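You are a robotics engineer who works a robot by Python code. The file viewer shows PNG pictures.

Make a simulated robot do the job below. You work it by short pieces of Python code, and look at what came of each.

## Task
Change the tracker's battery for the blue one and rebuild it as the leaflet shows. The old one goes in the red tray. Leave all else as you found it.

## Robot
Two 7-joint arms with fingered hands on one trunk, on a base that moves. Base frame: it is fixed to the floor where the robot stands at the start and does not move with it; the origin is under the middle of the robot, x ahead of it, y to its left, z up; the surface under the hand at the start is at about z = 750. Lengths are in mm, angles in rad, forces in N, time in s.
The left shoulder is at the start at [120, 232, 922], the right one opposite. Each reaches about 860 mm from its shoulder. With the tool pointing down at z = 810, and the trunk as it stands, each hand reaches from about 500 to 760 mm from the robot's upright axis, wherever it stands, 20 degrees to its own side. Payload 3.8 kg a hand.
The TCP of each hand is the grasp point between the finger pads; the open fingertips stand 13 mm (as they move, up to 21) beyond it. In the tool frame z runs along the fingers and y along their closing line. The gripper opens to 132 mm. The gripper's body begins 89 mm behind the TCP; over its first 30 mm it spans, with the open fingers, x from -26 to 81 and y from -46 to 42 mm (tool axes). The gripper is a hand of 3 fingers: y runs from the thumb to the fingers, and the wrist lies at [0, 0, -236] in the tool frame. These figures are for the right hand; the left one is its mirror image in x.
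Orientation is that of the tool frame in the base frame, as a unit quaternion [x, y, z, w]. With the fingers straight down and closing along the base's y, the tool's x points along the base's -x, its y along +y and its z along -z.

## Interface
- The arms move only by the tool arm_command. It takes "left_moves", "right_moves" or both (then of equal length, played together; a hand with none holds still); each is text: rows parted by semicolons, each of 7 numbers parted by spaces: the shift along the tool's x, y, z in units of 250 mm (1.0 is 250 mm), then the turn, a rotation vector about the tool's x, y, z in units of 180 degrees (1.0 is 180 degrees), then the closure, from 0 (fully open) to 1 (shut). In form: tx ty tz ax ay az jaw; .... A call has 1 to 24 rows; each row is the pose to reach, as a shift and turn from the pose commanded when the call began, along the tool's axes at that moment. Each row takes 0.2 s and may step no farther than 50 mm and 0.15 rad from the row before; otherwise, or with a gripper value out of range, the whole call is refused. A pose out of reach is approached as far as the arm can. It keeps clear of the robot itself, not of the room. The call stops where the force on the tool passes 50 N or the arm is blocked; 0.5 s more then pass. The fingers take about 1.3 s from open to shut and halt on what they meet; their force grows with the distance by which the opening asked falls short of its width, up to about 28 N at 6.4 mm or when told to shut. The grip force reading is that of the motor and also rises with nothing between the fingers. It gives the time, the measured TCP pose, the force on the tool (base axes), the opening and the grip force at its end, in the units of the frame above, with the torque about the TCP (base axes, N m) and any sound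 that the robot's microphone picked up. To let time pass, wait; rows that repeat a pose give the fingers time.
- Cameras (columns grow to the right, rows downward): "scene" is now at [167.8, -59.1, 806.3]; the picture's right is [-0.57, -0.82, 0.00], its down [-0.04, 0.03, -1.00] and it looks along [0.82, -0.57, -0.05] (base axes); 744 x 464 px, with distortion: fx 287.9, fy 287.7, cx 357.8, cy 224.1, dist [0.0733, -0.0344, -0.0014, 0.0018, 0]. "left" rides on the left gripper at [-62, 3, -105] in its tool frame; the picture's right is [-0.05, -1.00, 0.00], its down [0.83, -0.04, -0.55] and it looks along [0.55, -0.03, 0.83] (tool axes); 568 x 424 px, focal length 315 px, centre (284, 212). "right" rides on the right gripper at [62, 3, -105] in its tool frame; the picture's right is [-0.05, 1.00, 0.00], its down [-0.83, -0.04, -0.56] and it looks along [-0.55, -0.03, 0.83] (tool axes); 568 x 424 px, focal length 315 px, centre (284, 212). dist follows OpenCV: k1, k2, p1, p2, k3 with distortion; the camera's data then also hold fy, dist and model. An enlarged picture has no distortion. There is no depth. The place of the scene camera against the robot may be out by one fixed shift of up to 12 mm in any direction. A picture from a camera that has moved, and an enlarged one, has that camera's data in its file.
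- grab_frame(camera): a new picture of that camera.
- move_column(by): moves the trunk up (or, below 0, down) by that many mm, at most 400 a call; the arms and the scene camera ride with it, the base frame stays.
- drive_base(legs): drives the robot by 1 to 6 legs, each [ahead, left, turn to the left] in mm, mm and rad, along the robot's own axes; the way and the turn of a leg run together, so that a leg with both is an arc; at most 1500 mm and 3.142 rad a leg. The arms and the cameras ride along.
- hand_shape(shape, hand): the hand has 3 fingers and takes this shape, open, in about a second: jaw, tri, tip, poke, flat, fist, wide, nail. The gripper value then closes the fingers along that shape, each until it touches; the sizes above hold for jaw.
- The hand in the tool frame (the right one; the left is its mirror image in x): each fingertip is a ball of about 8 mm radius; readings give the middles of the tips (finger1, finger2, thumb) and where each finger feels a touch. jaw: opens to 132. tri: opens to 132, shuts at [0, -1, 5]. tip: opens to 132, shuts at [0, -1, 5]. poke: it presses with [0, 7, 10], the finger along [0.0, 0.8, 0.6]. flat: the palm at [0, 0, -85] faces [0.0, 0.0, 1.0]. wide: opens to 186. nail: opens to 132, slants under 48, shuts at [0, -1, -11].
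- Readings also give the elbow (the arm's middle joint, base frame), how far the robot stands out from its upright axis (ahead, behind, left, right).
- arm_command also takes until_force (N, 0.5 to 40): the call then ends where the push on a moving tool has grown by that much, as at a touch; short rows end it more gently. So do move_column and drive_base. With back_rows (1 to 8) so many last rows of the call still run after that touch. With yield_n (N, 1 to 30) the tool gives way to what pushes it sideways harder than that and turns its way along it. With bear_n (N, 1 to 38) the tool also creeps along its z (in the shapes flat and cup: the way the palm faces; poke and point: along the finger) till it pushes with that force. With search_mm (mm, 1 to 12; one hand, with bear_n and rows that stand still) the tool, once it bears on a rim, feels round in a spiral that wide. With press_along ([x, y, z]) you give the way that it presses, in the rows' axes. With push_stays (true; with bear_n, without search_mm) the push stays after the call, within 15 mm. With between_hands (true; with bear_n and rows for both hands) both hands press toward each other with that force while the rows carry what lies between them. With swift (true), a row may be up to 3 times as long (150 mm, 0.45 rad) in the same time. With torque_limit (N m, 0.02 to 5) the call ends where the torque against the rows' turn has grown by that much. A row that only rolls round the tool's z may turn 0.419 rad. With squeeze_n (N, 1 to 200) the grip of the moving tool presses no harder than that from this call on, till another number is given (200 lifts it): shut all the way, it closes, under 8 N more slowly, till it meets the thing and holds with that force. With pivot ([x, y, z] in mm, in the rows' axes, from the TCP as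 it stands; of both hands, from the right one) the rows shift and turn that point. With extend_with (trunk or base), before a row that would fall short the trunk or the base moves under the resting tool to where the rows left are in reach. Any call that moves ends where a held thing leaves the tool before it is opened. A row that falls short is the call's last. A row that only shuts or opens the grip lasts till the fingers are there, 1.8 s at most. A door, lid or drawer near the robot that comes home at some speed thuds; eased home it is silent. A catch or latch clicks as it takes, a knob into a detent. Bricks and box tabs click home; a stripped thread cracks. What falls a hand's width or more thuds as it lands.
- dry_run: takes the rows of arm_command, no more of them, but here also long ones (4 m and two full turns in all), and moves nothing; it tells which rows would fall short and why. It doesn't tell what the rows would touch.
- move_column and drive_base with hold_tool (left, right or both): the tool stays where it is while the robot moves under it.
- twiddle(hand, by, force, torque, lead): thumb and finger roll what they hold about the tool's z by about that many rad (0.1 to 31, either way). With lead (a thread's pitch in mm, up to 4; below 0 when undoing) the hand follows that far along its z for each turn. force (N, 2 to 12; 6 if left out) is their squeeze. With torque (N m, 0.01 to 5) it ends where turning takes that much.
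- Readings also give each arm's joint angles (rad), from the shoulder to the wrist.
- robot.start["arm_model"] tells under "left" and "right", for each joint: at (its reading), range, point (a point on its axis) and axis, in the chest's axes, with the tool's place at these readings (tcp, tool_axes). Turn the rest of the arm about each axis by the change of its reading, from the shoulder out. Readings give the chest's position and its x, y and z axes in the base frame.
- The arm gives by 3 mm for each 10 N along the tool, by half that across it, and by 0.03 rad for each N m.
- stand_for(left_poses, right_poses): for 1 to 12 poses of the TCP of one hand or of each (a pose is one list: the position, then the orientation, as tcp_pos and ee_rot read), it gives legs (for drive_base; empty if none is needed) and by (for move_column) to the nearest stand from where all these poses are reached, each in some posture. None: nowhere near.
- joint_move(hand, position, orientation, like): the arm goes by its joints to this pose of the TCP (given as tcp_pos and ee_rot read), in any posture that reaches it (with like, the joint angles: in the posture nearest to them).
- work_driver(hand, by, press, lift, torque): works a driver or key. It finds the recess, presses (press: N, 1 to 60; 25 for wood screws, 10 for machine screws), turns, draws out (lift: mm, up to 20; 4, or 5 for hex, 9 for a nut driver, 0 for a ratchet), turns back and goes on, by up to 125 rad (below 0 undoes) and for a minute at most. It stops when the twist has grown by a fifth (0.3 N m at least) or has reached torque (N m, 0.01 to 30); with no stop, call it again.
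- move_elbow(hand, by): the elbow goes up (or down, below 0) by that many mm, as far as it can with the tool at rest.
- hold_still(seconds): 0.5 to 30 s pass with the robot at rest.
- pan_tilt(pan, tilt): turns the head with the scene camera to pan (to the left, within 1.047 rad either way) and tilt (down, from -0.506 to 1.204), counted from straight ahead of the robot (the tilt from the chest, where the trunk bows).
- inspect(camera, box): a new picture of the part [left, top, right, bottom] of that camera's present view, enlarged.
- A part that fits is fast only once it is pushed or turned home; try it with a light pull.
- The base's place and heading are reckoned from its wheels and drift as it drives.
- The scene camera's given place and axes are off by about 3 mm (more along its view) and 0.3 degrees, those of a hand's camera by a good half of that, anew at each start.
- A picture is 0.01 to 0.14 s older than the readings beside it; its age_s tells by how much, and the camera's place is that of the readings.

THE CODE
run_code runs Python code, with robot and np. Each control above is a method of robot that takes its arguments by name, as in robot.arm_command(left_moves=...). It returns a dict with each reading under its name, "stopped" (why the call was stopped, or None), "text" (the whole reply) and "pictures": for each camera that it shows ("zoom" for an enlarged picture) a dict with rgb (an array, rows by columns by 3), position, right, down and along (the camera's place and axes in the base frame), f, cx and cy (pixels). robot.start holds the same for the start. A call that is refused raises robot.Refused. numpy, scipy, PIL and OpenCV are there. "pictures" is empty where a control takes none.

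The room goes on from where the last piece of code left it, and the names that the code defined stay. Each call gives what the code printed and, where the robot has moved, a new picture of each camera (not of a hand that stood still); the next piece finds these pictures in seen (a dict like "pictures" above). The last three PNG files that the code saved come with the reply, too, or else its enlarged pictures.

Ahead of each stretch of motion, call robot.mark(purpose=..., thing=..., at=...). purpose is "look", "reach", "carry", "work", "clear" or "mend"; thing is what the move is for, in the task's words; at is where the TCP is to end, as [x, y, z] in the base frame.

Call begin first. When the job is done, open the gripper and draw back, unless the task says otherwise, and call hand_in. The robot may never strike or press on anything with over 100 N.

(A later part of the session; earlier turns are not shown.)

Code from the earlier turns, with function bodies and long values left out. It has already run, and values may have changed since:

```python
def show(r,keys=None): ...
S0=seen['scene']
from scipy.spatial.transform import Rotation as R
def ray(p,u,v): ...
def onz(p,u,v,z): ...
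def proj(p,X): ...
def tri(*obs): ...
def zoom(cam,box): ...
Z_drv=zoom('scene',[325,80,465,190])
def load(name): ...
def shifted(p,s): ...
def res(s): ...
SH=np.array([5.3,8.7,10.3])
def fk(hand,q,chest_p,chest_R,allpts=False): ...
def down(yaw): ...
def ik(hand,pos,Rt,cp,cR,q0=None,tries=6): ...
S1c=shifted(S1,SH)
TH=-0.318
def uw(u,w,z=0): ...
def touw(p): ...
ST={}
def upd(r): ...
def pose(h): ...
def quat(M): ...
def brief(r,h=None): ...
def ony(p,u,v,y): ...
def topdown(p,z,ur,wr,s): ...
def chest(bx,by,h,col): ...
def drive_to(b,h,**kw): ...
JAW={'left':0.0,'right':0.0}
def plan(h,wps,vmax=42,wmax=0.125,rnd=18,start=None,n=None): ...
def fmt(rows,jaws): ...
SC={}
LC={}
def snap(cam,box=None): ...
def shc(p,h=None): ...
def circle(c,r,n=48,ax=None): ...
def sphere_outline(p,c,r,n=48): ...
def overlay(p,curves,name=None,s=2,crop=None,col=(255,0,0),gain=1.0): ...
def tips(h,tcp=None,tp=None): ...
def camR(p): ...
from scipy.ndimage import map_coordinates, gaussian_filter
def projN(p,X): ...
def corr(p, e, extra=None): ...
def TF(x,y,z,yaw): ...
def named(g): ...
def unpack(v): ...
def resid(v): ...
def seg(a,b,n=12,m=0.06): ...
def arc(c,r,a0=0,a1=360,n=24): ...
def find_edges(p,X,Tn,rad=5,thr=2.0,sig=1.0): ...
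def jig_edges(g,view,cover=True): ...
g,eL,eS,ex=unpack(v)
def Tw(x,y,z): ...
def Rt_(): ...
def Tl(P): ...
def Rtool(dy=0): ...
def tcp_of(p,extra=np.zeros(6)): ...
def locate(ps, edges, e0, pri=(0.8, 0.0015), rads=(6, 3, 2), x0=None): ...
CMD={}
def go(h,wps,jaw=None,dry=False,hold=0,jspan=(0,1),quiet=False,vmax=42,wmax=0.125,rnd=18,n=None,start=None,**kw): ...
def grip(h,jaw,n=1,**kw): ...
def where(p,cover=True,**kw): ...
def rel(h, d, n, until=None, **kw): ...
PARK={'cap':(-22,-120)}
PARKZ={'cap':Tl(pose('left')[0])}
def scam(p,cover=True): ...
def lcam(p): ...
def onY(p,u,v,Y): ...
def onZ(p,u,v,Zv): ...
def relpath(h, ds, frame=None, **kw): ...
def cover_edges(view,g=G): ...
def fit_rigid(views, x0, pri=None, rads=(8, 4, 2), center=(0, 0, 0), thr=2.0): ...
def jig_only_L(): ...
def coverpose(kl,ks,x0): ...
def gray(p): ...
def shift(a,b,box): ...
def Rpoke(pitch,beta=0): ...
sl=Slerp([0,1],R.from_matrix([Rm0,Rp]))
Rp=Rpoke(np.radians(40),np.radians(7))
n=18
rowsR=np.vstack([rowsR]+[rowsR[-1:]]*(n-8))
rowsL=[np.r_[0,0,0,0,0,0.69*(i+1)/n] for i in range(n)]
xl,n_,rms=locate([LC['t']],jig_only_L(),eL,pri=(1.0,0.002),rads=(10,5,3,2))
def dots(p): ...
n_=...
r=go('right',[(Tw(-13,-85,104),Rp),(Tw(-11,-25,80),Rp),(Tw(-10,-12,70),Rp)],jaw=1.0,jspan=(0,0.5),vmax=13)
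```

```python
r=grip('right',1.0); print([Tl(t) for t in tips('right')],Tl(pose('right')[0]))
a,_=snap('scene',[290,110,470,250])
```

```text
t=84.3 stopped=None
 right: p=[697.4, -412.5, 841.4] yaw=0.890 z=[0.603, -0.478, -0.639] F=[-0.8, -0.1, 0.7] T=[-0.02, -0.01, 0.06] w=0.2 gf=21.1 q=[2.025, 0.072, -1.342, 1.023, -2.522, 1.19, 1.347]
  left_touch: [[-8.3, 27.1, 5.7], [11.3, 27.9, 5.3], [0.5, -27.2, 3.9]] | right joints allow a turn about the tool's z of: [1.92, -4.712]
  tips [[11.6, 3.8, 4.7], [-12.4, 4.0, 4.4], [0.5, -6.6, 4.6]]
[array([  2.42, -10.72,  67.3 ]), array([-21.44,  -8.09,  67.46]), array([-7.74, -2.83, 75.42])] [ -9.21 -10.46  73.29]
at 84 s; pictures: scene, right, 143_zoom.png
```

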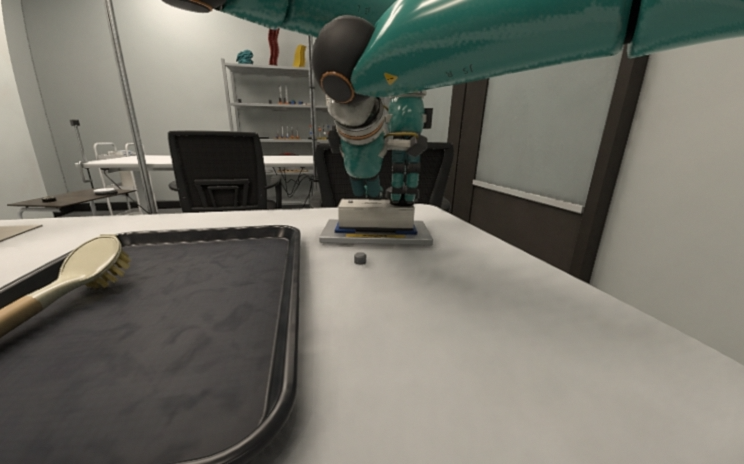

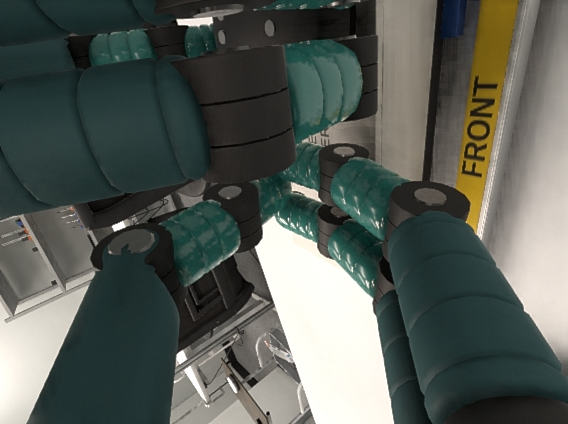

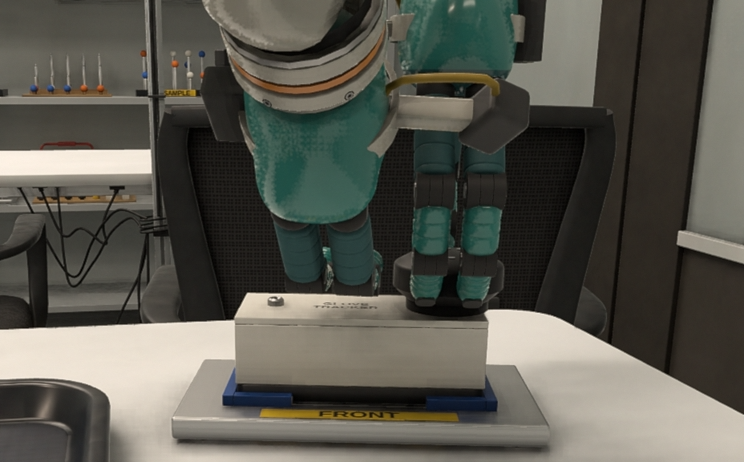

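```python
robot.mark(purpose='work',thing='tracker cover: hold down',at=Tw(-10,-12,57).tolist())
M=pose('right')[1]; dn=M.T@np.array([0,0,-1.])
rows=[np.r_[dn*s,0,0,0] for s in (4,8,11,12,12,12,12,12,12,12)]
r=upd(robot.arm_command(right_moves=fmt(rows,[1.0]*len(rows)),bear_n=20,press_along=dn.tolist(),push_stays=True)); CMD['right']=None; brief(r); print(Tl(pose('right')[0]),[Tl(t) for t in tips('right')])
a,_=snap('scene',[314,172,438,249])
```

```text
t=86.6 stopped=None
 left: p=[679.2, -462.3, 831.8] yaw=1.029 z=[0.008, 0.007, -1.0] F=[4.6, -1.7, -0.4] T=[-0.05, -0.06, -0.02] w=48.8 gf=25.5 q=[2.037, 0.798, -1.433, 0.897, -1.443, 1.531, 0.918]
 right: p=[694.8, -411.0, 819.2] yaw=0.895 z=[0.6, -0.48, -0.64] F=[-7.5, 1.1, 20.1] T=[0.15, 0.34, 0.0] w=0.2 gf=28.3 q=[1.991, 0.056, -1.36, 1.002, -2.546, 1.169, 1.36]
  left_touch: [[-8.9, 25.5, 5.8], [10.9, 27.5, 4.8], [0.7, -25.9, 3.7]] | right_touch: [[11.2, 16.0, -4.8], [-11.6, 18.2, -5.4], -] | right joints allow a turn about the tool's z of: [1.745, -4.712]
[ -9.13 -13.46  51.09] [array([  3.59, -10.07,  56.85]), array([-20.72,  -7.05,  57.15]), array([ -9.31, -12.48,  52.38])]
at 87 s; pictures: scene, right, 146_zoom.png
```

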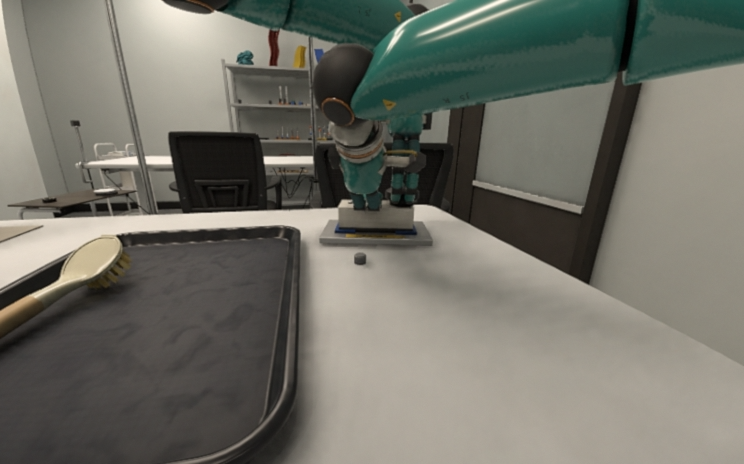

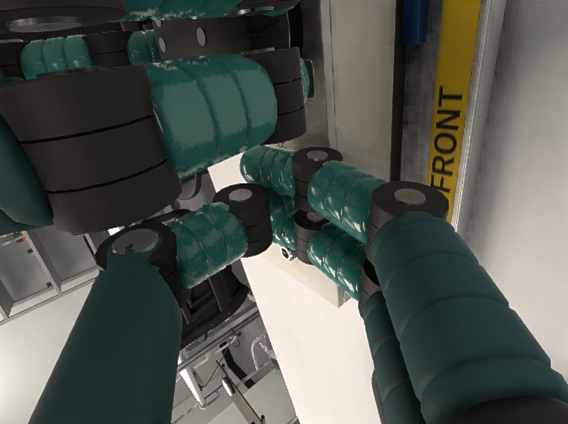

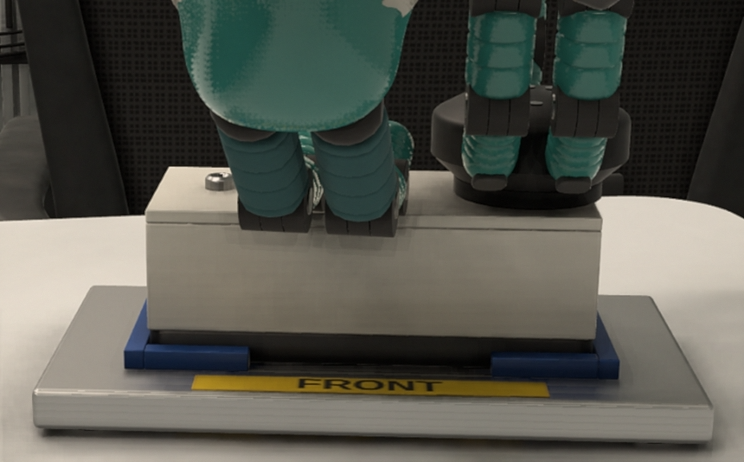

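```python
robot.mark(purpose='work',thing='black dial: pull off',at=Tw(44,0.5,76).tolist())
r=relpath('left',[(0.1*i,0.05*i,1.1*i) for i in range(1,10)],until_force=14); brief(r,'right')
a,_=snap('scene',[314,172,438,249])
```

```text
t=89.5 stopped=None
 left: p=[678.8, -463.5, 842.3] yaw=1.027 z=[0.003, 0.006, -1.0] F=[0.2, -0.8, -0.2] T=[0.01, 0.02, 0.06] w=48.7 gf=25.9 q=[2.051, 0.789, -1.428, 0.874, -1.436, 1.55, 0.906]
  left_touch: [[-9.0, 27.0, 5.7], [11.4, 28.3, 5.7], [1.0, -26.4, 4.1]] | right_touch: [[10.9, 16.8, -5.2], [-11.4, 17.6, -5.9], -] | left joints allow a turn about the tool's z of: [3.84, -2.094] | heard: pop
  in tracker [43.99  0.34 74.19]
t=89.5 stopped=None
 right: p=[694.9, -411.1, 819.3] yaw=0.896 z=[0.602, -0.477, -0.641] F=[-4.1, 1.1, 19.6] T=[0.18, 0.3, 0.01] w=0.2 gf=27.8 q=[1.99, 0.056, -1.36, 1.004, -2.548, 1.166, 1.36]
  left_touch: [[-9.0, 27.0, 5.7], [11.4, 28.3, 5.7], [1.0, -26.4, 4.1]] | right_touch: [[10.9, 16.8, -5.2], [-11.4, 17.6, -5.9], -] | left joints allow a turn about the tool's z of: [3.84, -2.094] | heard: pop
at 90 s; pictures: scene, left, 149_zoom.png
```

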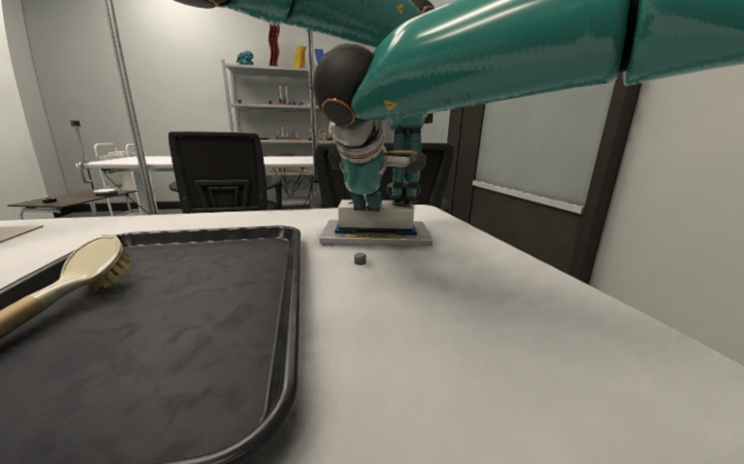

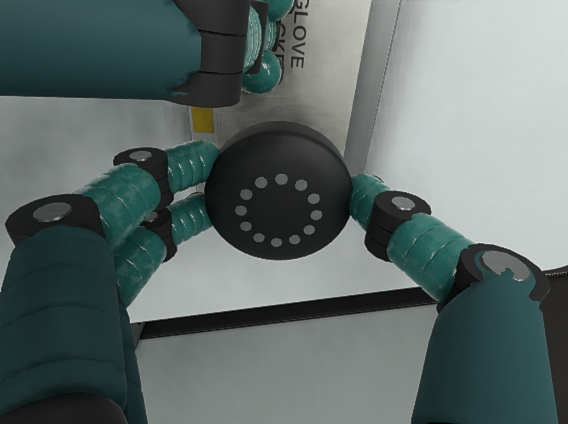

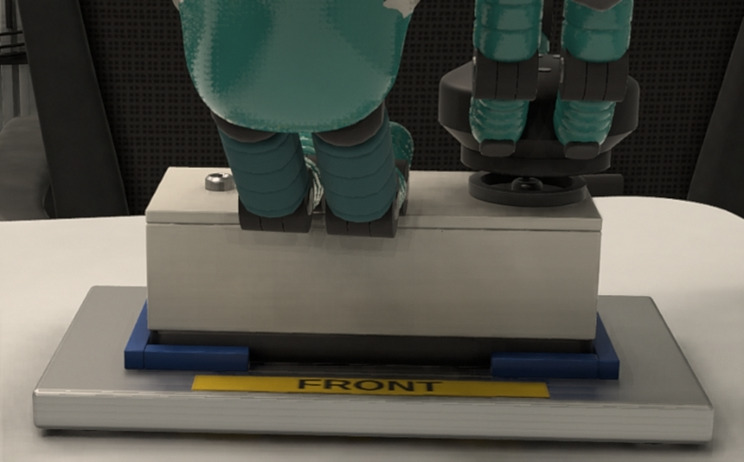

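```python
Rwait=sl(0.15).as_matrix(); PWAIT=Tw(390,-400,165)
wp=[(Tw(-11,-18,82),Rp),(Tw(-5,-125,125),Rp),(Tw(140,-215,135),sl(0.6).as_matrix()),(PWAIT,Rwait)]
go('right',wp,dry=True,rnd=20)
robot.mark(purpose='clear',thing='right hand off the cover',at=PWAIT.tolist())
r=go('right',wp,rnd=20)
PARK['dial']=(150,-105); x,y=PARK['dial']
# the TCP was 19.5 over the dial's underside; the table is at about -15
robot.mark(purpose='carry',thing='black dial to the table',at=Tw(x,y,4.5).tolist())
r=go('left',[(Tw(45,0,92),Rtool()),(Tw(125,-80,85),Rtool()),(Tw(x,y,50),Rtool()),(Tw(x,y,9),Rtool())],vmax=28,rnd=10,squeeze_n=14)
r=rel('left',[0,0,-9],9,until=2.5)
```

```text
19 rows every row is in reach
right fingertips at the last pose, as now bent (base frame): [[153.0, -563.0, 924.0], [172.0, -548.0, 924.0], [158.0, -550.0, 923.0]]
t=96.9 stopped=None
 right: p=[158.3, -551.1, 923.9] yaw=0.643 z=[0.118, -0.108, -0.987] F=[0.1, -0.8, 0.3] T=[-0.01, 0.0, 0.02] w=0.2 gf=28.0 q=[1.581, 1.658, -0.717, 2.251, -1.382, 1.602, 1.059]
  left_touch: [[-9.0, 26.3, 4.6], [11.0, 27.9, 4.8], [0.6, -26.4, 3.9]] | right joints allow a turn about the tool's z of: [1.92, -4.014]
  err [ 1.66 -1.89 -9.21] [0.0, -0.0034, 0.0024] in tracker [ 390.74 -397.6   155.79] tips [[12.1, -5.7, 0.1], [-12.5, -6.2, 0.4], [0.1, 2.0, -1.2]] chest z 1052.5
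t=100.7 stopped=None
 left: p=[532.7, -497.6, 777.9] yaw=1.019 z=[-0.004, 0.003, -1.0] F=[-0.5, -0.2, -0.6] T=[-0.05, 0.01, 0.01] w=45.1 gf=13.9 q=[2.0, 0.639, -1.45, 1.145, -1.501, 1.429, 1.302]
  left_touch: [[-9.4, 24.9, 5.5], [10.5, 27.5, 4.7], [0.5, -27.0, 4.2]] | left joints allow a turn about the tool's z of: [4.189, -1.745]
  err [-0.88  1.21  0.79] [0.0025, 0.0037, -0.0013] in tracker [ 149.43 -106.38    9.79] tips [[-11.7, 29.7, 4.9], [12.1, 30.6, 4.9], [-0.7, -30.9, 4.4]] chest z 1052.5
t=103.3 stopped=stopped in row 9 (left hand): the force on the tool changed by as much as was asked; the commanded pose now lies on the row's line, as far along as the tool got
 left: p=[531.5, -497.9, 774.2] yaw=1.019 z=[-0.004, 0.003, -1.0] F=[0.1, 0.1, 1.1] T=[-0.01, -0.01, 0.02] w=45.1 gf=13.8 q=[1.993, 0.637, -1.452, 1.143, -1.504, 1.424, 1.302]
  left_touch: [[-8.1, 24.6, 6.1], [11.2, 28.2, 4.2], [0.6, -27.2, 4.8]] | left joints allow a turn about the tool's z of: [4.189, -1.745] | stopped in row 9 (left hand): the force on the tool changed by as much as was asked; the commanded pose now lies on the row's line, as far along as the tool got
  in tracker [ 150.31 -107.25    6.09]
at 104 s; pictures: scene, right, left
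```

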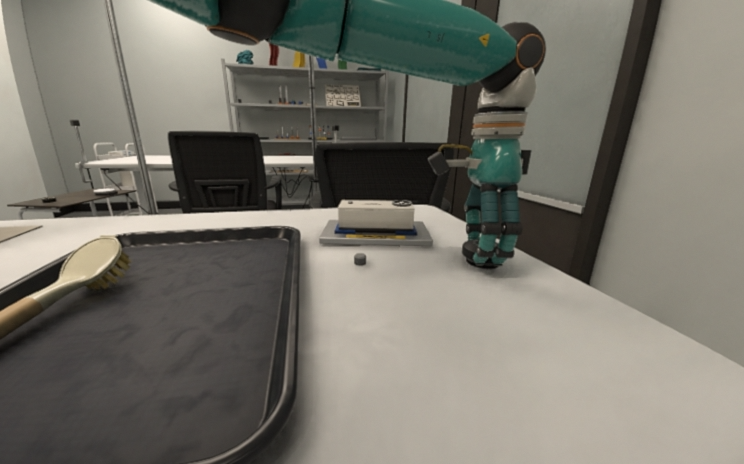

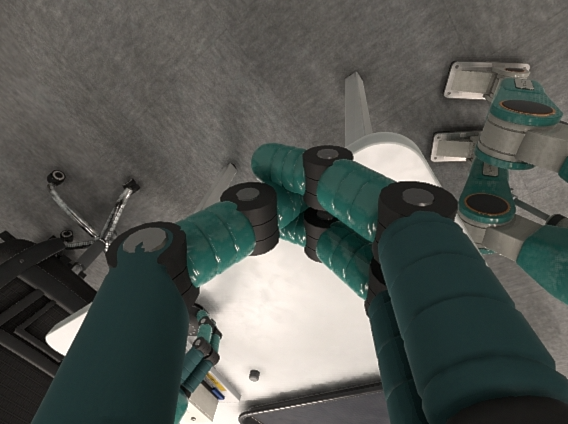

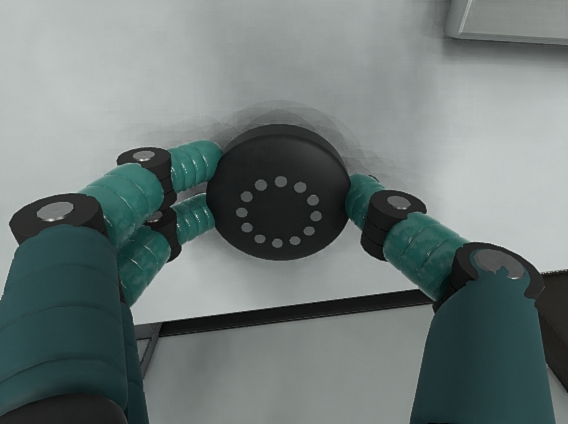

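```python
PARKZ['dial']=Tl(pose('left')[0])
S0c=shifted(S0,SH)
print('leaflet',[touw(onz(S0c,*uv,753)) for uv in [(161,229),(293,247),(325,222)]], touw(tri((S0c,311,133),(S1c,668,77))[0]), touw(tri((S0c,186,129),(S1c,484,72))[0]))
print('red tray',[touw(onz(S0c,*uv,785)) for uv in [(220,268),(287,282),(315,255),(255,247)]])
robot.mark(purpose='clear',thing='black dial',at=Tw(150,-105,60).tolist())
r=grip('left',0.45)
robot.mark(purpose='reach',thing='power driver (passing over the screws)',at=Tw(-12,0,125).tolist())
r=go('left',[(Tw(150,-106,75),Rtool()),(Tw(70,-45,125),Rtool()),(Tw(-12,0,125),Rtool())],vmax=36,jaw=0.3,jspan=(0.3,1))
LC['u'],_=snap('left',[170,10,400,240]); cur=where(LC['u'])
for k,X_ in (('u1',-45.6),('u2',45.6)):
    c=projN(lcam(LC['u']),Tw(X_,0,49))[0]; LC[k],_=snap('left',[c[0]-47,c[1]-35,c[0]+47,c[1]+35]); LC[k]['x']=LC['u']['x']
```

```text
leaflet [array([857.76, 775.78, 753.  ]), array([437.22, 781.64, 753.  ]), array([438.08, 978.02, 753.  ])] [ 410.1   862.2  1020.13] [ 919.04  983.74 1016.94]
red tray [array([482.3 , 592.91, 785.  ]), array([333.45, 586.92, 785.  ]), array([334.17, 699.23, 785.  ]), array([479.8 , 694.74, 785.  ])]
t=105.9 stopped=None
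 left: p=[531.6, -497.9, 774.0] yaw=1.019 z=[-0.004, 0.003, -1.0] F=[0.5, 0.5, 0.5] T=[-0.01, 0.0, 0.03] w=72.0 gf=0.0 q=[1.993, 0.637, -1.452, 1.145, -1.504, 1.422, 1.302]
  left joints allow a turn about the tool's z of: [4.189, -1.745]
  tips [[-11.7, 43.7, 5.0], [11.7, 43.9, 5.1], [-0.1, -45.3, 3.7]]
t=109.0 stopped=None
 left: p=[709.0, -414.0, 894.4] yaw=1.019 z=[0.006, -0.006, -1.0] F=[0.0, 0.6, -0.7] T=[0.0, 0.0, 0.0] w=91.1 gf=0.1 q=[2.073, 0.991, -1.37, 1.07, -1.433, 1.627, 0.908]
  left joints allow a turn about the tool's z of: [3.84, -2.094]
  err [1.23 1.59 1.29] [-0.006, -0.0057, -0.0013] in tracker [-13.99   0.21 126.29] tips [[-11.9, 53.8, 5.2], [12.0, 53.8, 4.7], [-0.2, -54.5, 3.9]] chest z 1052.5
PnP tcp [-13.17  -0.12 126.1 ] rot [0.0059, -0.0018, 0.0016] | cam-read [-14.01   0.04 126.38] | read [-13.99   0.21 126.29] | n 139 rms 0.53
at 111 s; pictures: scene, left, 158_zoom.png, 159_zoom.png, 160_zoom.png
```

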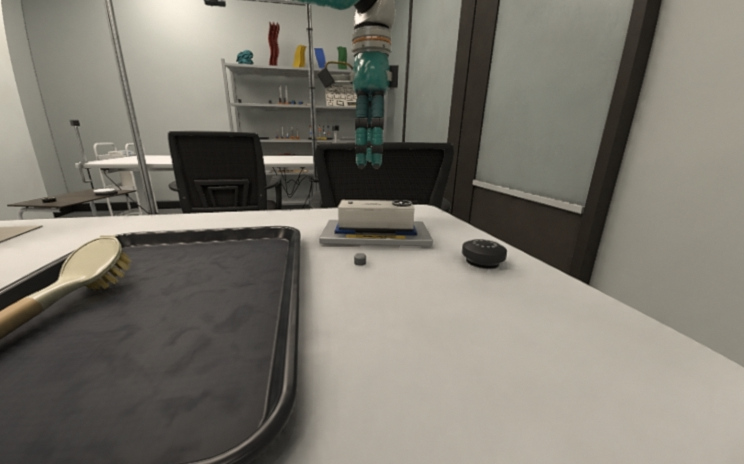

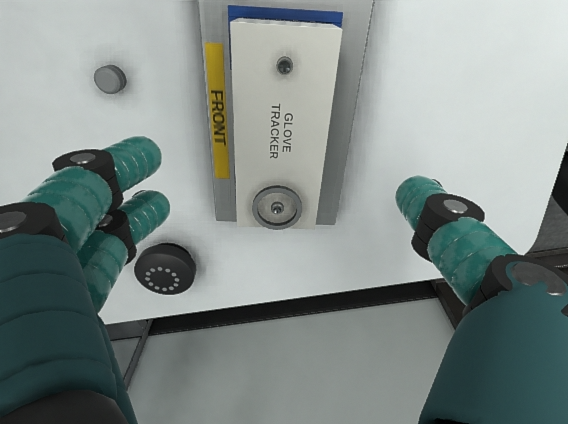

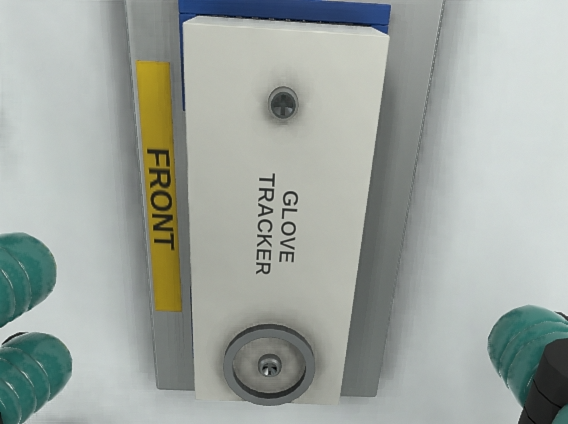

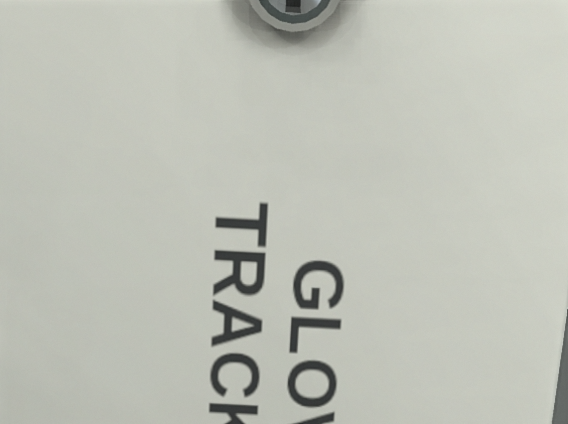

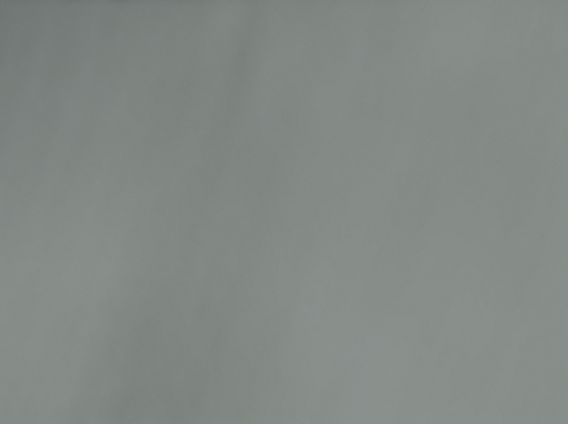

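```python
def zat(cam,X,hw=47,e=None):
    p,_=snap(cam)
    q=corr(p,(eL if cam=='left' else eS if cam=='scene' else np.zeros(6)) if e is None else e); c=proj(q,X)
    H,W=p['rgb'].shape[:2]; hh=hw*H/W
    c=np.clip(c,[hw,hh],[W-hw,H-hh])
    return snap(cam,[c[0]-hw,c[1]-hh,c[0]+hw,c[1]+hh])[0]
for k,X_ in (('u1',-45.6),('u2',45.6)):
    LC[k]=zat('left',Tw(X_,0,49)); LC[k]['x']=LC['u']['x']
SC['u'],_=snap('scene',[314,176,438,253])
```

```text
at 115 s; pictures: 163_zoom.png, 165_zoom.png, 166_zoom.png
```

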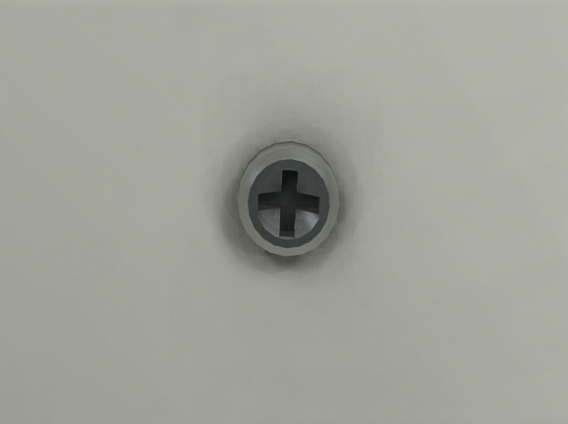

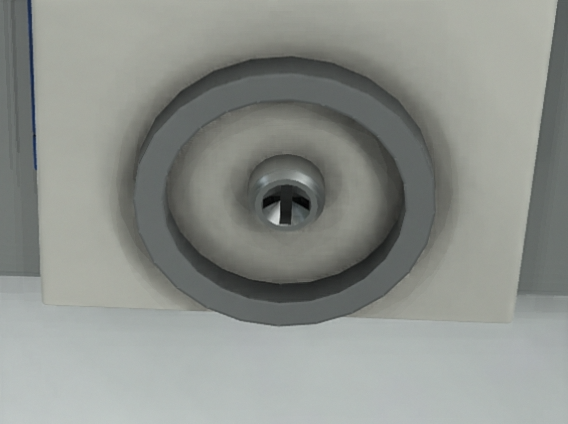

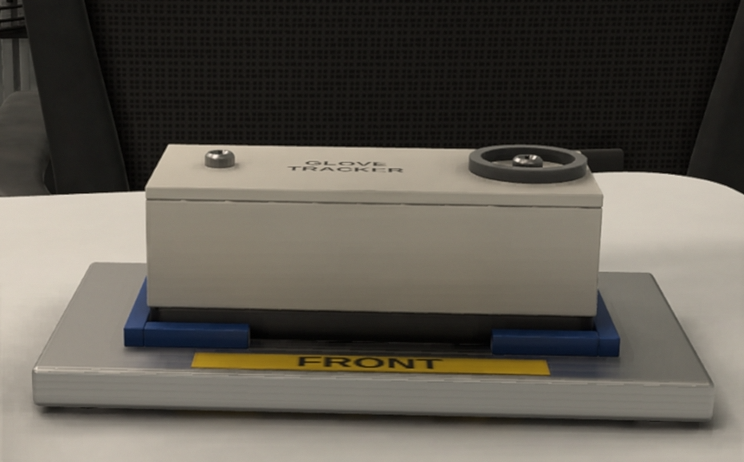

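```python
su=scam(SC['u'])
print('screw L',onZ(lcam(LC['u1']),288.5,203,49.6),onY(su,220,153,0),'screw R',onZ(lcam(LC['u2']),286.5,206,49.6),onY(su,527,158,0))
BSTAR=list(ST['robot x, y, heading']); print(BSTAR, touw(np.r_[BSTAR[:2],0]))
robot.mark(purpose='reach',thing='power driver',at=uw(740,450,1030).tolist())
r=drive_to(uw(185,115),TH-0.6); brief(r,'left'); CMD={}
print(touw(pose('left')[0]))
wp=[(uw(250,690,985),down(1.6)),(uw(520,570,1030),down(2.3)),(uw(745,455,1035),down(2.82))]
go('left',wp,dry=True,rnd=60)
```

```text
scene fit [0.13 0.26 0.03] 158 0.73
screw L [-45.72   0.03  49.6 ] [-45.31   0.    49.41] screw R [45.07 -0.13 49.6 ] [45.25  0.   49.29]
[118.5, -43.6, -0.913] [ -4.36 126.19   0.  ]
leg [-115.78  150.26] -0.004999999999999893
at [172.6, 143.0, -0.919] wanted [167.08 139.77] -0.9179999999999999
t=118.1 stopped=None
 left: p=[756.0, -233.8, 893.7] yaw=1.015 z=[0.005, -0.004, -1.0] F=[0.1, -0.4, 0.2] T=[-0.03, -0.03, 0.0] w=91.1 gf=0.1 q=[2.073, 0.991, -1.37, 1.072, -1.435, 1.625, 0.909]
[ 14.3 791.2 893.7]
23 rows left hand would fall short: row 15, 16, 17, 18, 19, 20, 21, 22, 23 (row 15: joint 2, 6 at its end (1 is at the shoulder); short by 22.0 mm and 0.052 rad; another posture of the arm reaches the last pose; with extend_with the robot looks for a place from which the rows are in reach)
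left fingertips at the last pose, as now bent (base frame): [[637.0, 519.0, 1030.0], [660.0, 511.0, 1030.0], [683.0, 619.0, 1031.0]]
at 119 s; pictures: scene, right, left
```

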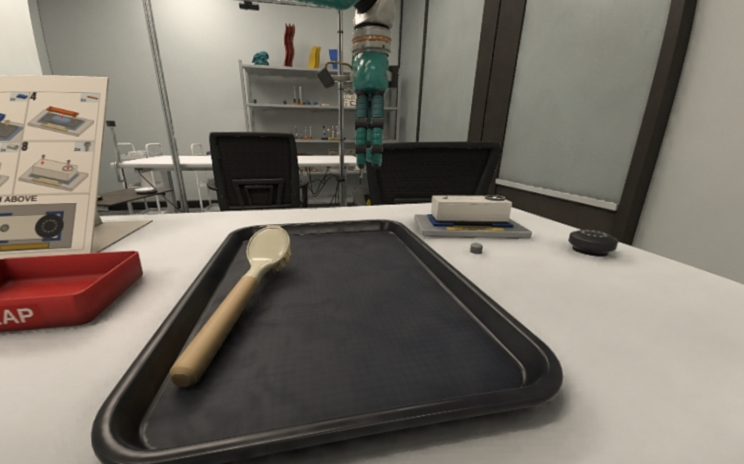

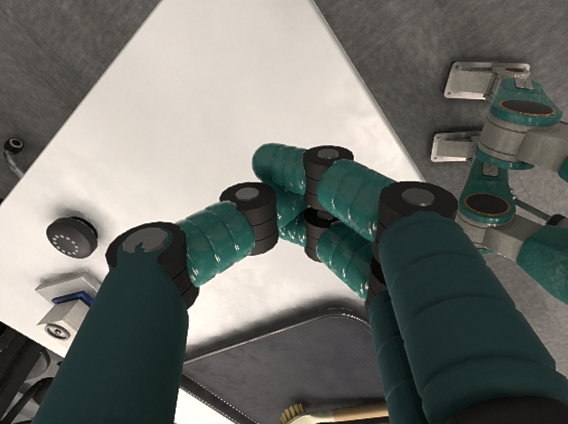

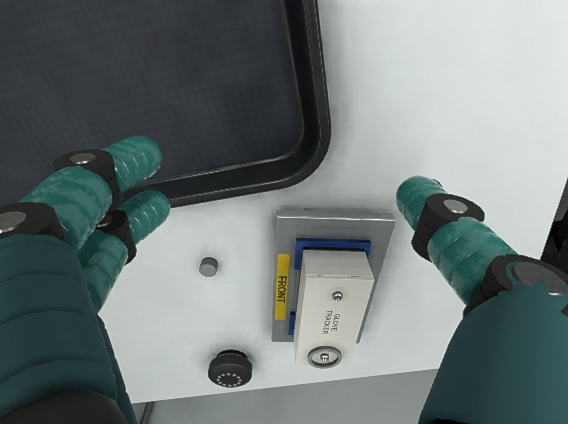

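```python
print(ST['left_elbow'],ST['chest position'])
for end in [(760,520,1020),(790,520,1010),(810,500,1010),(840,552,1000),(840,500,1005)]:
    wp=[(uw(270,760,960),down(1.5)),(uw(560,710,1005),down(2.2)),(uw(*end),down(2.82))]
    print(end); go('left',wp,dry=True,rnd=60,vmax=46)
# driver height from the earlier head pictures
Zd=shifted(Z_drv,SH)
for n,uv in dict(top=(304,44),bodybot=(299,220),bar=(265,238),neck=(296,262),hole=(294,292)).items():
    o,d=ray(Zd,*uv); t=np.dot(np.array([787,626])-o[:2],d[:2])/np.dot(d[:2],d[:2]); print(n,o+t*d)
for n,uv in dict(ytop=(370,106),yhole=(360,322)).items():
    o,d=ray(Zd,*uv); t=np.dot(np.array([770,556])-o[:2],d[:2])/np.dot(d[:2],d[:2]); print(n,o+t*d)
```

```text
[695.8, 59.4, 1107.4] [196.3, 106.2, 1052.2]
(760, 520, 1020)
22 rows left hand would fall short: row 17, 18, 19, 20, 21, 22 (row 17: joint 2, 6 at its end (1 is at the shoulder); short by 12.0 mm and 0.017 rad; another posture of the arm reaches the last pose; with extend_with the robot looks for a place from which the rows are in reach)
left fingertips at the last pose, as now bent (base frame): [[703.0, 513.0, 1015.0], [726.0, 505.0, 1015.0], [749.0, 612.0, 1016.0]]
(790, 520, 1010)
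22 rows left hand would fall short: row 17, 18, 19, 20, 21, 22 (row 17: joint 2, 6 at its end (1 is at the shoulder); short by 22.0 mm and 0.052 rad; another posture of the arm reaches the last pose; with extend_with the robot looks for a place from which the rows are in reach)
left fingertips at the last pose, as now bent (base frame): [[713.0, 541.0, 1005.0], [736.0, 534.0, 1005.0], [759.0, 641.0, 1006.0]]
(810, 500, 1010)
23 rows left hand would fall short: row 17, 18, 19, 20, 21, 22, 23 (row 17: joint 2, 6 at its end (1 is at the shoulder); short by 12.0 mm and 0.017 rad; another posture of the arm reaches the last pose; with extend_with the robot looks for a place from which the rows are in reach)
left fingertips at the last pose, as now bent (base frame): [[700.0, 567.0, 1005.0], [723.0, 559.0, 1005.0], [746.0, 666.0, 1006.0]]
(840, 552, 1000)
23 rows left hand would fall short: row 18, 19, 20, 21, 22, 23 (row 18: joint 2, 6 at its end (1 is at the shoulder); short by 10.0 mm and 0.017 rad; another posture of the arm reaches the last pose; with extend_with the robot looks for a place from which the rows are in reach)
left fingertips at the last pose, as now bent (base frame): [[759.0, 579.0, 995.0], [782.0, 571.0, 995.0], [805.0, 678.0, 996.0]]
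(840, 500, 1005)
23 rows left hand would fall short: row 17, 18, 19, 20, 21, 22, 23 (row 17: joint 2, 6 at its end (1 is at the shoulder); short by 22.0 mm and 0.035 rad; another posture of the arm reaches the last pose; with extend_with the robot looks for a place from which the rows are in reach)
left fingertips at the last pose, as now bent (base frame): [[710.0, 595.0, 1000.0], [732.0, 587.0, 1000.0], [755.0, 695.0, 1001.0]]
top [787.79 625.12 985.16]
bodybot [788.   624.88 882.23]
bar [773.19 640.57 870.74]
neck [787.27 625.7  855.6 ]
hole [786.8  626.22 836.04]
ytop [769.37 556.77 957.36]
yhole [770.17 555.79 833.3 ]
at 122 s; pictures: scene
```

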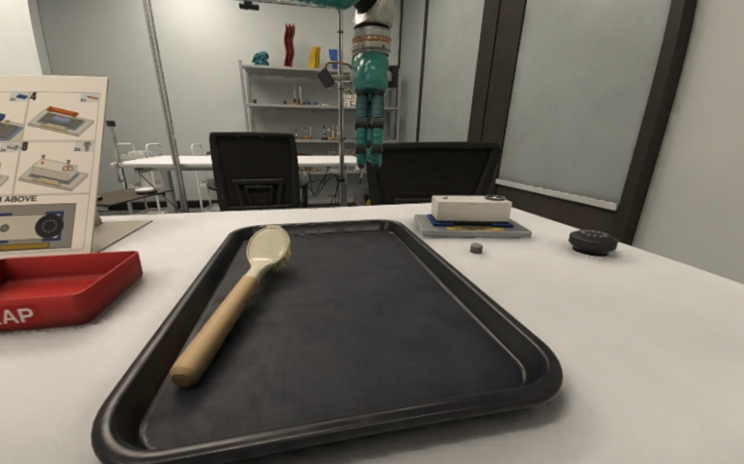

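```python
robot.mark(purpose='reach',thing='power driver',at=uw(620,480,1020).tolist())
def go2(h,wps,other,ojaw,jaw=None,**kw):
    # like go, while the other hand only changes its opening
    start=CMD.get(h) or pose(h); rows,f=plan(h,wps,kw.get('vmax',42),0.125,kw.get('rnd',18),start=start); n=len(rows)
    j1=JAW[h] if jaw is None else jaw
    r=upd(robot.arm_command(**{h+'_moves':fmt(rows,np.linspace(JAW[h],j1,n+1)[1:]),other+'_moves':fmt(np.zeros((n,6)),[ojaw]*n)}))
    JAW[h]=j1; JAW[other]=ojaw; CMD[h]=(np.array(wps[-1][0]),wps[-1][1]); brief(r); return r
r=go2('left',[(uw(150,740,990),down(1.4)),(uw(385,605,1020),down(2.1))],'right',0.5,rnd=40)
print(ST['right_fingertips'])
r=drive_to(uw(215,135),TH-0.15); CMD={}; brief(r,'left'); print(touw(pose('left')[0]))
r=upd(robot.pan_tilt(pan=0.78,tilt=0.2))
```

```text
t=126.6 stopped=None
 left: p=[694.8, 177.5, 1021.0] yaw=2.103 z=[-0.004, -0.002, -1.0] F=[-0.8, 1.0, -0.7] T=[0.04, -0.01, 0.03] w=91.1 gf=0.1 q=[2.114, 2.293, -1.122, 2.149, -1.035, 1.895, 1.904]
 right: p=[206.2, -366.6, 924.0] yaw=0.639 z=[0.116, -0.109, -0.987] F=[-0.6, 0.9, -0.7] T=[0.0, 0.0, 0.0] w=65.4 gf=0.1 q=[1.587, 1.658, -0.714, 2.251, -1.379, 1.609, 1.061]
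  left joints allow a turn about the tool's z of: [4.887, -1.396] | right joints allow a turn about the tool's z of: [1.92, -4.014]
[[12.0, 41.9, 6.2], [-12.2, 41.7, 4.6], [-0.5, -40.9, 5.0]]
leg [ 5.53 29.4 ] 0.45100000000000007
at [188.3, 160.2, -0.473] wanted [195.45 162.01] -0.46799999999999997
t=128.4 stopped=None
 left: p=[650.6, 419.7, 1020.6] yaw=2.547 z=[-0.002, -0.001, -1.0] F=[0.1, 0.4, 0.7] T=[0.0, 0.03, -0.02] w=91.1 gf=0.1 q=[2.115, 2.292, -1.124, 2.149, -1.037, 1.895, 1.904]
[ 602.08  486.75 1020.6 ]
at 130 s; pictures: scene, right, left
```

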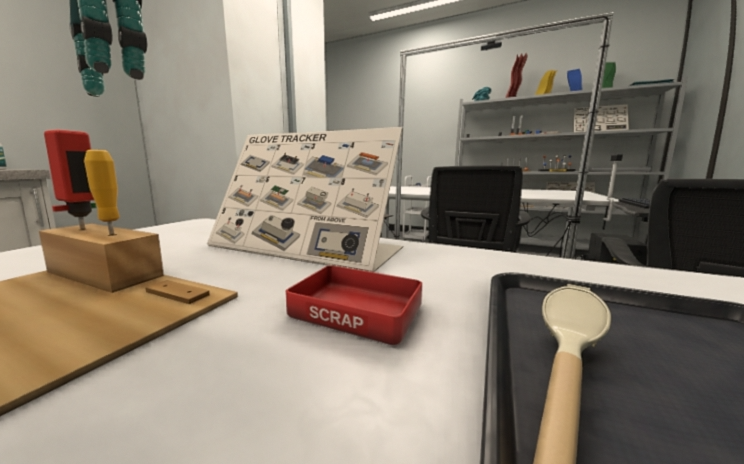

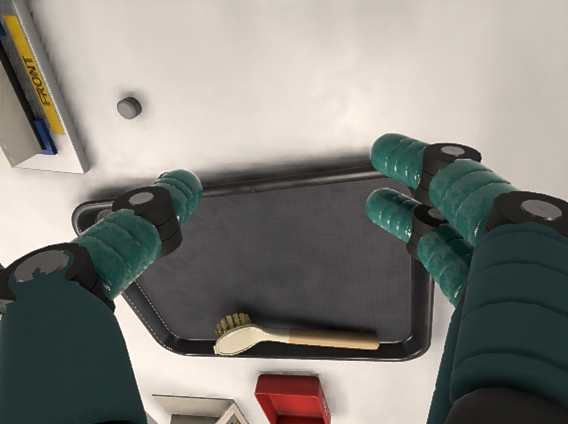

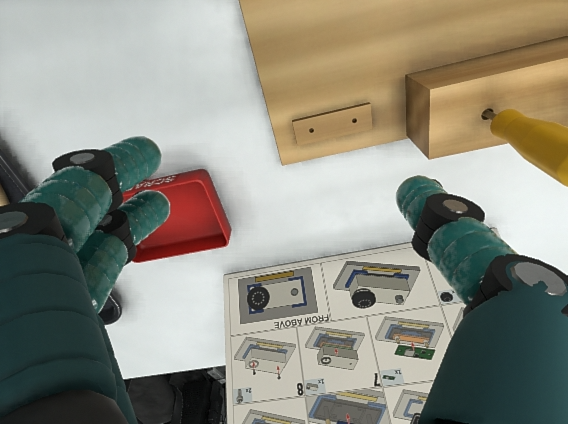

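```python
SC['v']=seen['scene']; LC['v']=dict(seen['left'])
LF1,_=snap('scene',[232,140,322,196]); LF2,_=snap('scene',[300,138,400,200]); LF3,_=snap('scene',[222,172,342,218])
```

```text
at 130 s; pictures: 180_zoom.png, 181_zoom.png, 182_zoom.png
```

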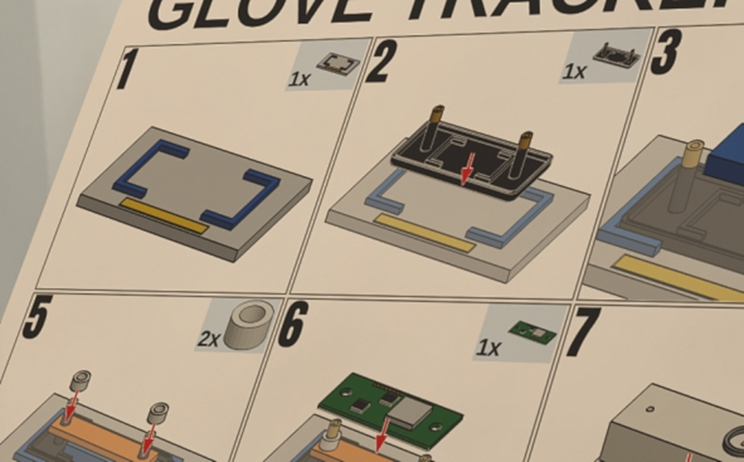

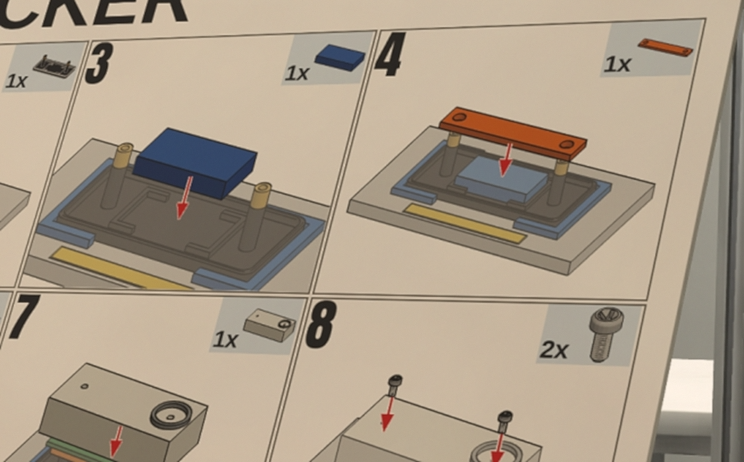

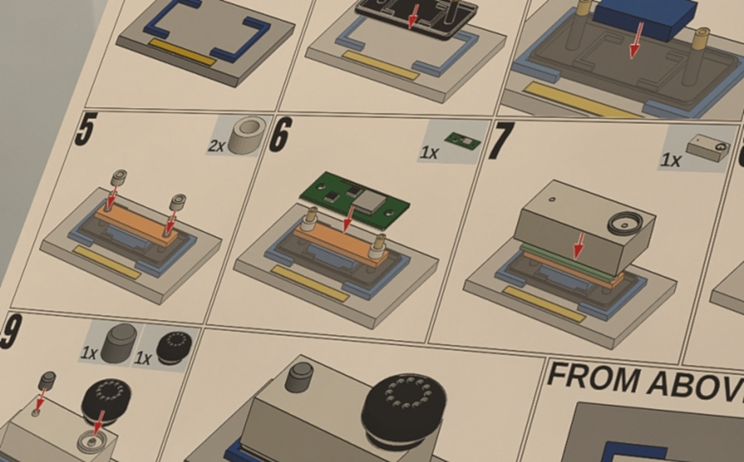

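```python
SC['v1'],_=snap('scene',[0,120,200,245]); SC['v2'],_=snap('scene',[125,255,245,330]); LC['v1'],_=snap('left',[275,80,395,170])
```

```text
at 130 s; pictures: 183_zoom.png, 184_zoom.png, 185_zoom.png
```

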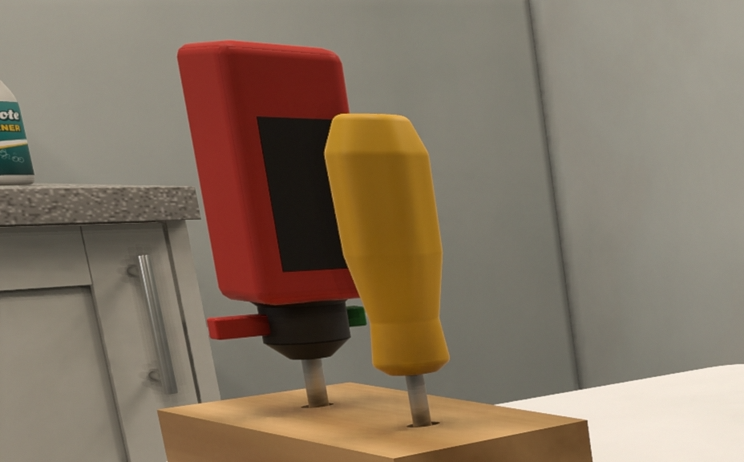

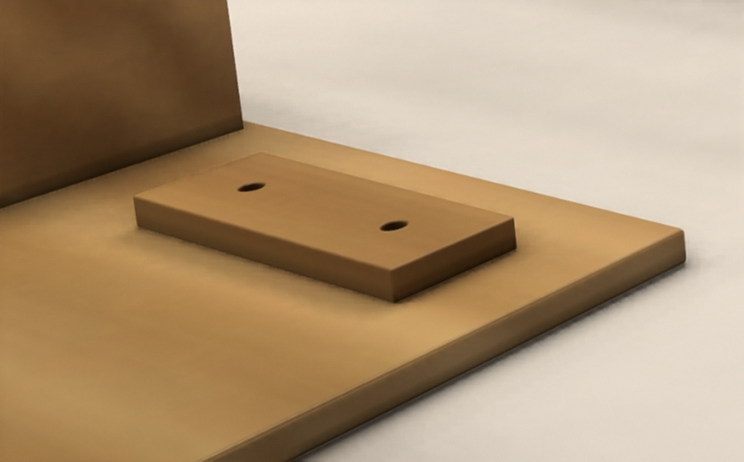

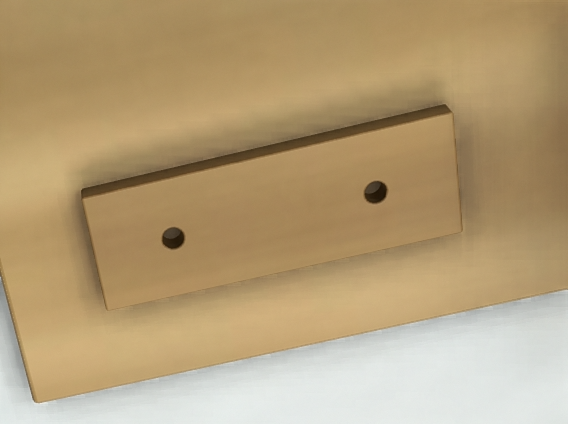

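```python
SHr=R.from_euler('z',0.913).apply(camR(SC['t0'])@eS[:3]); print(SHr)
def sany(p,h=None):
    h=ST['robot x, y, heading'][2] if h is None else h
    return corr(shifted(p,R.from_euler('z',h).apply(SHr)),np.r_[0,0,0,eS[3:]])
l1=corr(LC['v1'],eL); s2=sany(SC['v2']); s1=sany(SC['v1']); lv=corr(LC['v'],eL)
for n,o in dict(holeNear=[(l1,173.5,238),(s2,394,226)],holeFar=[(l1,375.5,192),(s2,251,187)],cornerFR=[(l1,84,198),(s2,390,270)],cornerFL=[(l1,452,113),(s2,134,198)],yhole=[(lv,487,114),(s1,423,424)]).items():
    X,e=tri(*o); print(n,X,touw(X),np.round(e,1))
robot.mark(purpose='reach',thing='power driver',at=uw(835,450,1025).tolist())
wp=[(uw(835,450,1025),down(2.82))]
go('left',wp,dry=True)
r=go('left',wp,jaw=0.36,vmax=36)
```

```text
[ 1.13 10.28  7.89]
holeNear [719.99 413.1  770.16] [617.51 554.73 770.16] [0.7 0.7]
holeFar [734.9  460.21 770.38] [666.92 554.16 770.38] [0.6 0.6]
cornerFR [700.17 399.26 770.02] [598.16 540.23 770.02] [0.7 0.7]
cornerFL [727.15 483.25 769.71] [686.38 539.6  769.71] [0.5 0.5]
yhole [768.23 565.93 832.26] [777.76 552.77 832.26] [0.8 0.8]
9 rows every row is in reach
left fingertips at the last pose, as now bent (base frame): [[659.0, 605.0, 1020.0], [681.0, 598.0, 1020.0], [704.0, 705.0, 1021.0]]
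t=131.9 stopped=None
 left: p=[687.4, 653.9, 1025.2] yaw=2.820 z=[-0.008, 0.003, -1.0] F=[-0.3, 0.4, 0.8] T=[-0.01, 0.02, -0.05] w=86.1 gf=0.1 q=[1.881, 2.48, -1.274, 1.501, -1.243, 1.862, 1.264]
  left joints allow a turn about the tool's z of: [4.189, -1.745]
  err [-1.12  1.47  0.2 ] [0.0033, 0.0076, 0.0002] in tracker [-913.1  -576.4   257.09] tips [[-12.4, 51.2, 4.7], [11.4, 51.6, 5.0], [0.4, -52.2, 3.5]] chest z 1052.5
at 132 s; pictures: scene, left
```

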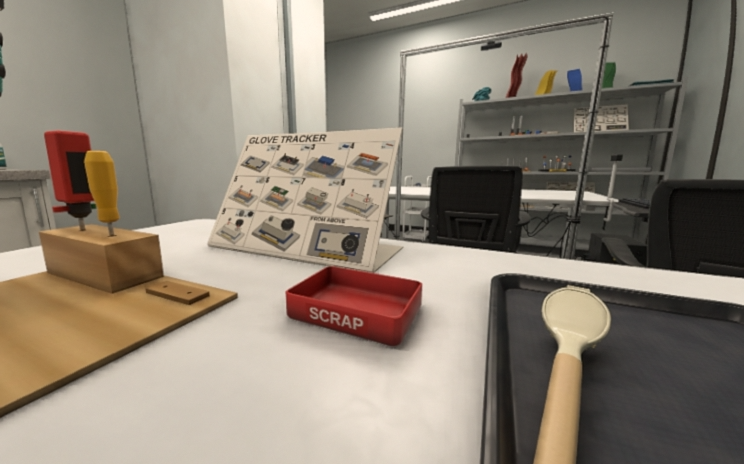

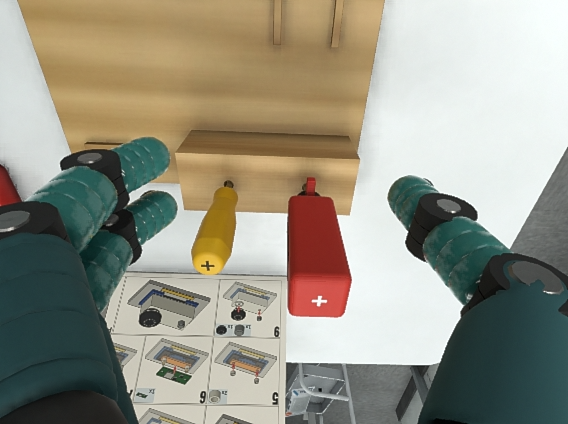

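```python
LC['w']=dict(seen['left']); LC['w1'],_=snap('left',[200,160,420,325]); LC['w2'],_=snap('left',[265,150,360,221])
SC['w1'],_=snap('scene',[20,120,130,245])
lw=corr(LC['w1'],eL); lw2=corr(LC['w2'],eL); sw=sany(SC['w1'])
```

```text
at 132 s; pictures: 189_zoom.png, 190_zoom.png, 191_zoom.png
```

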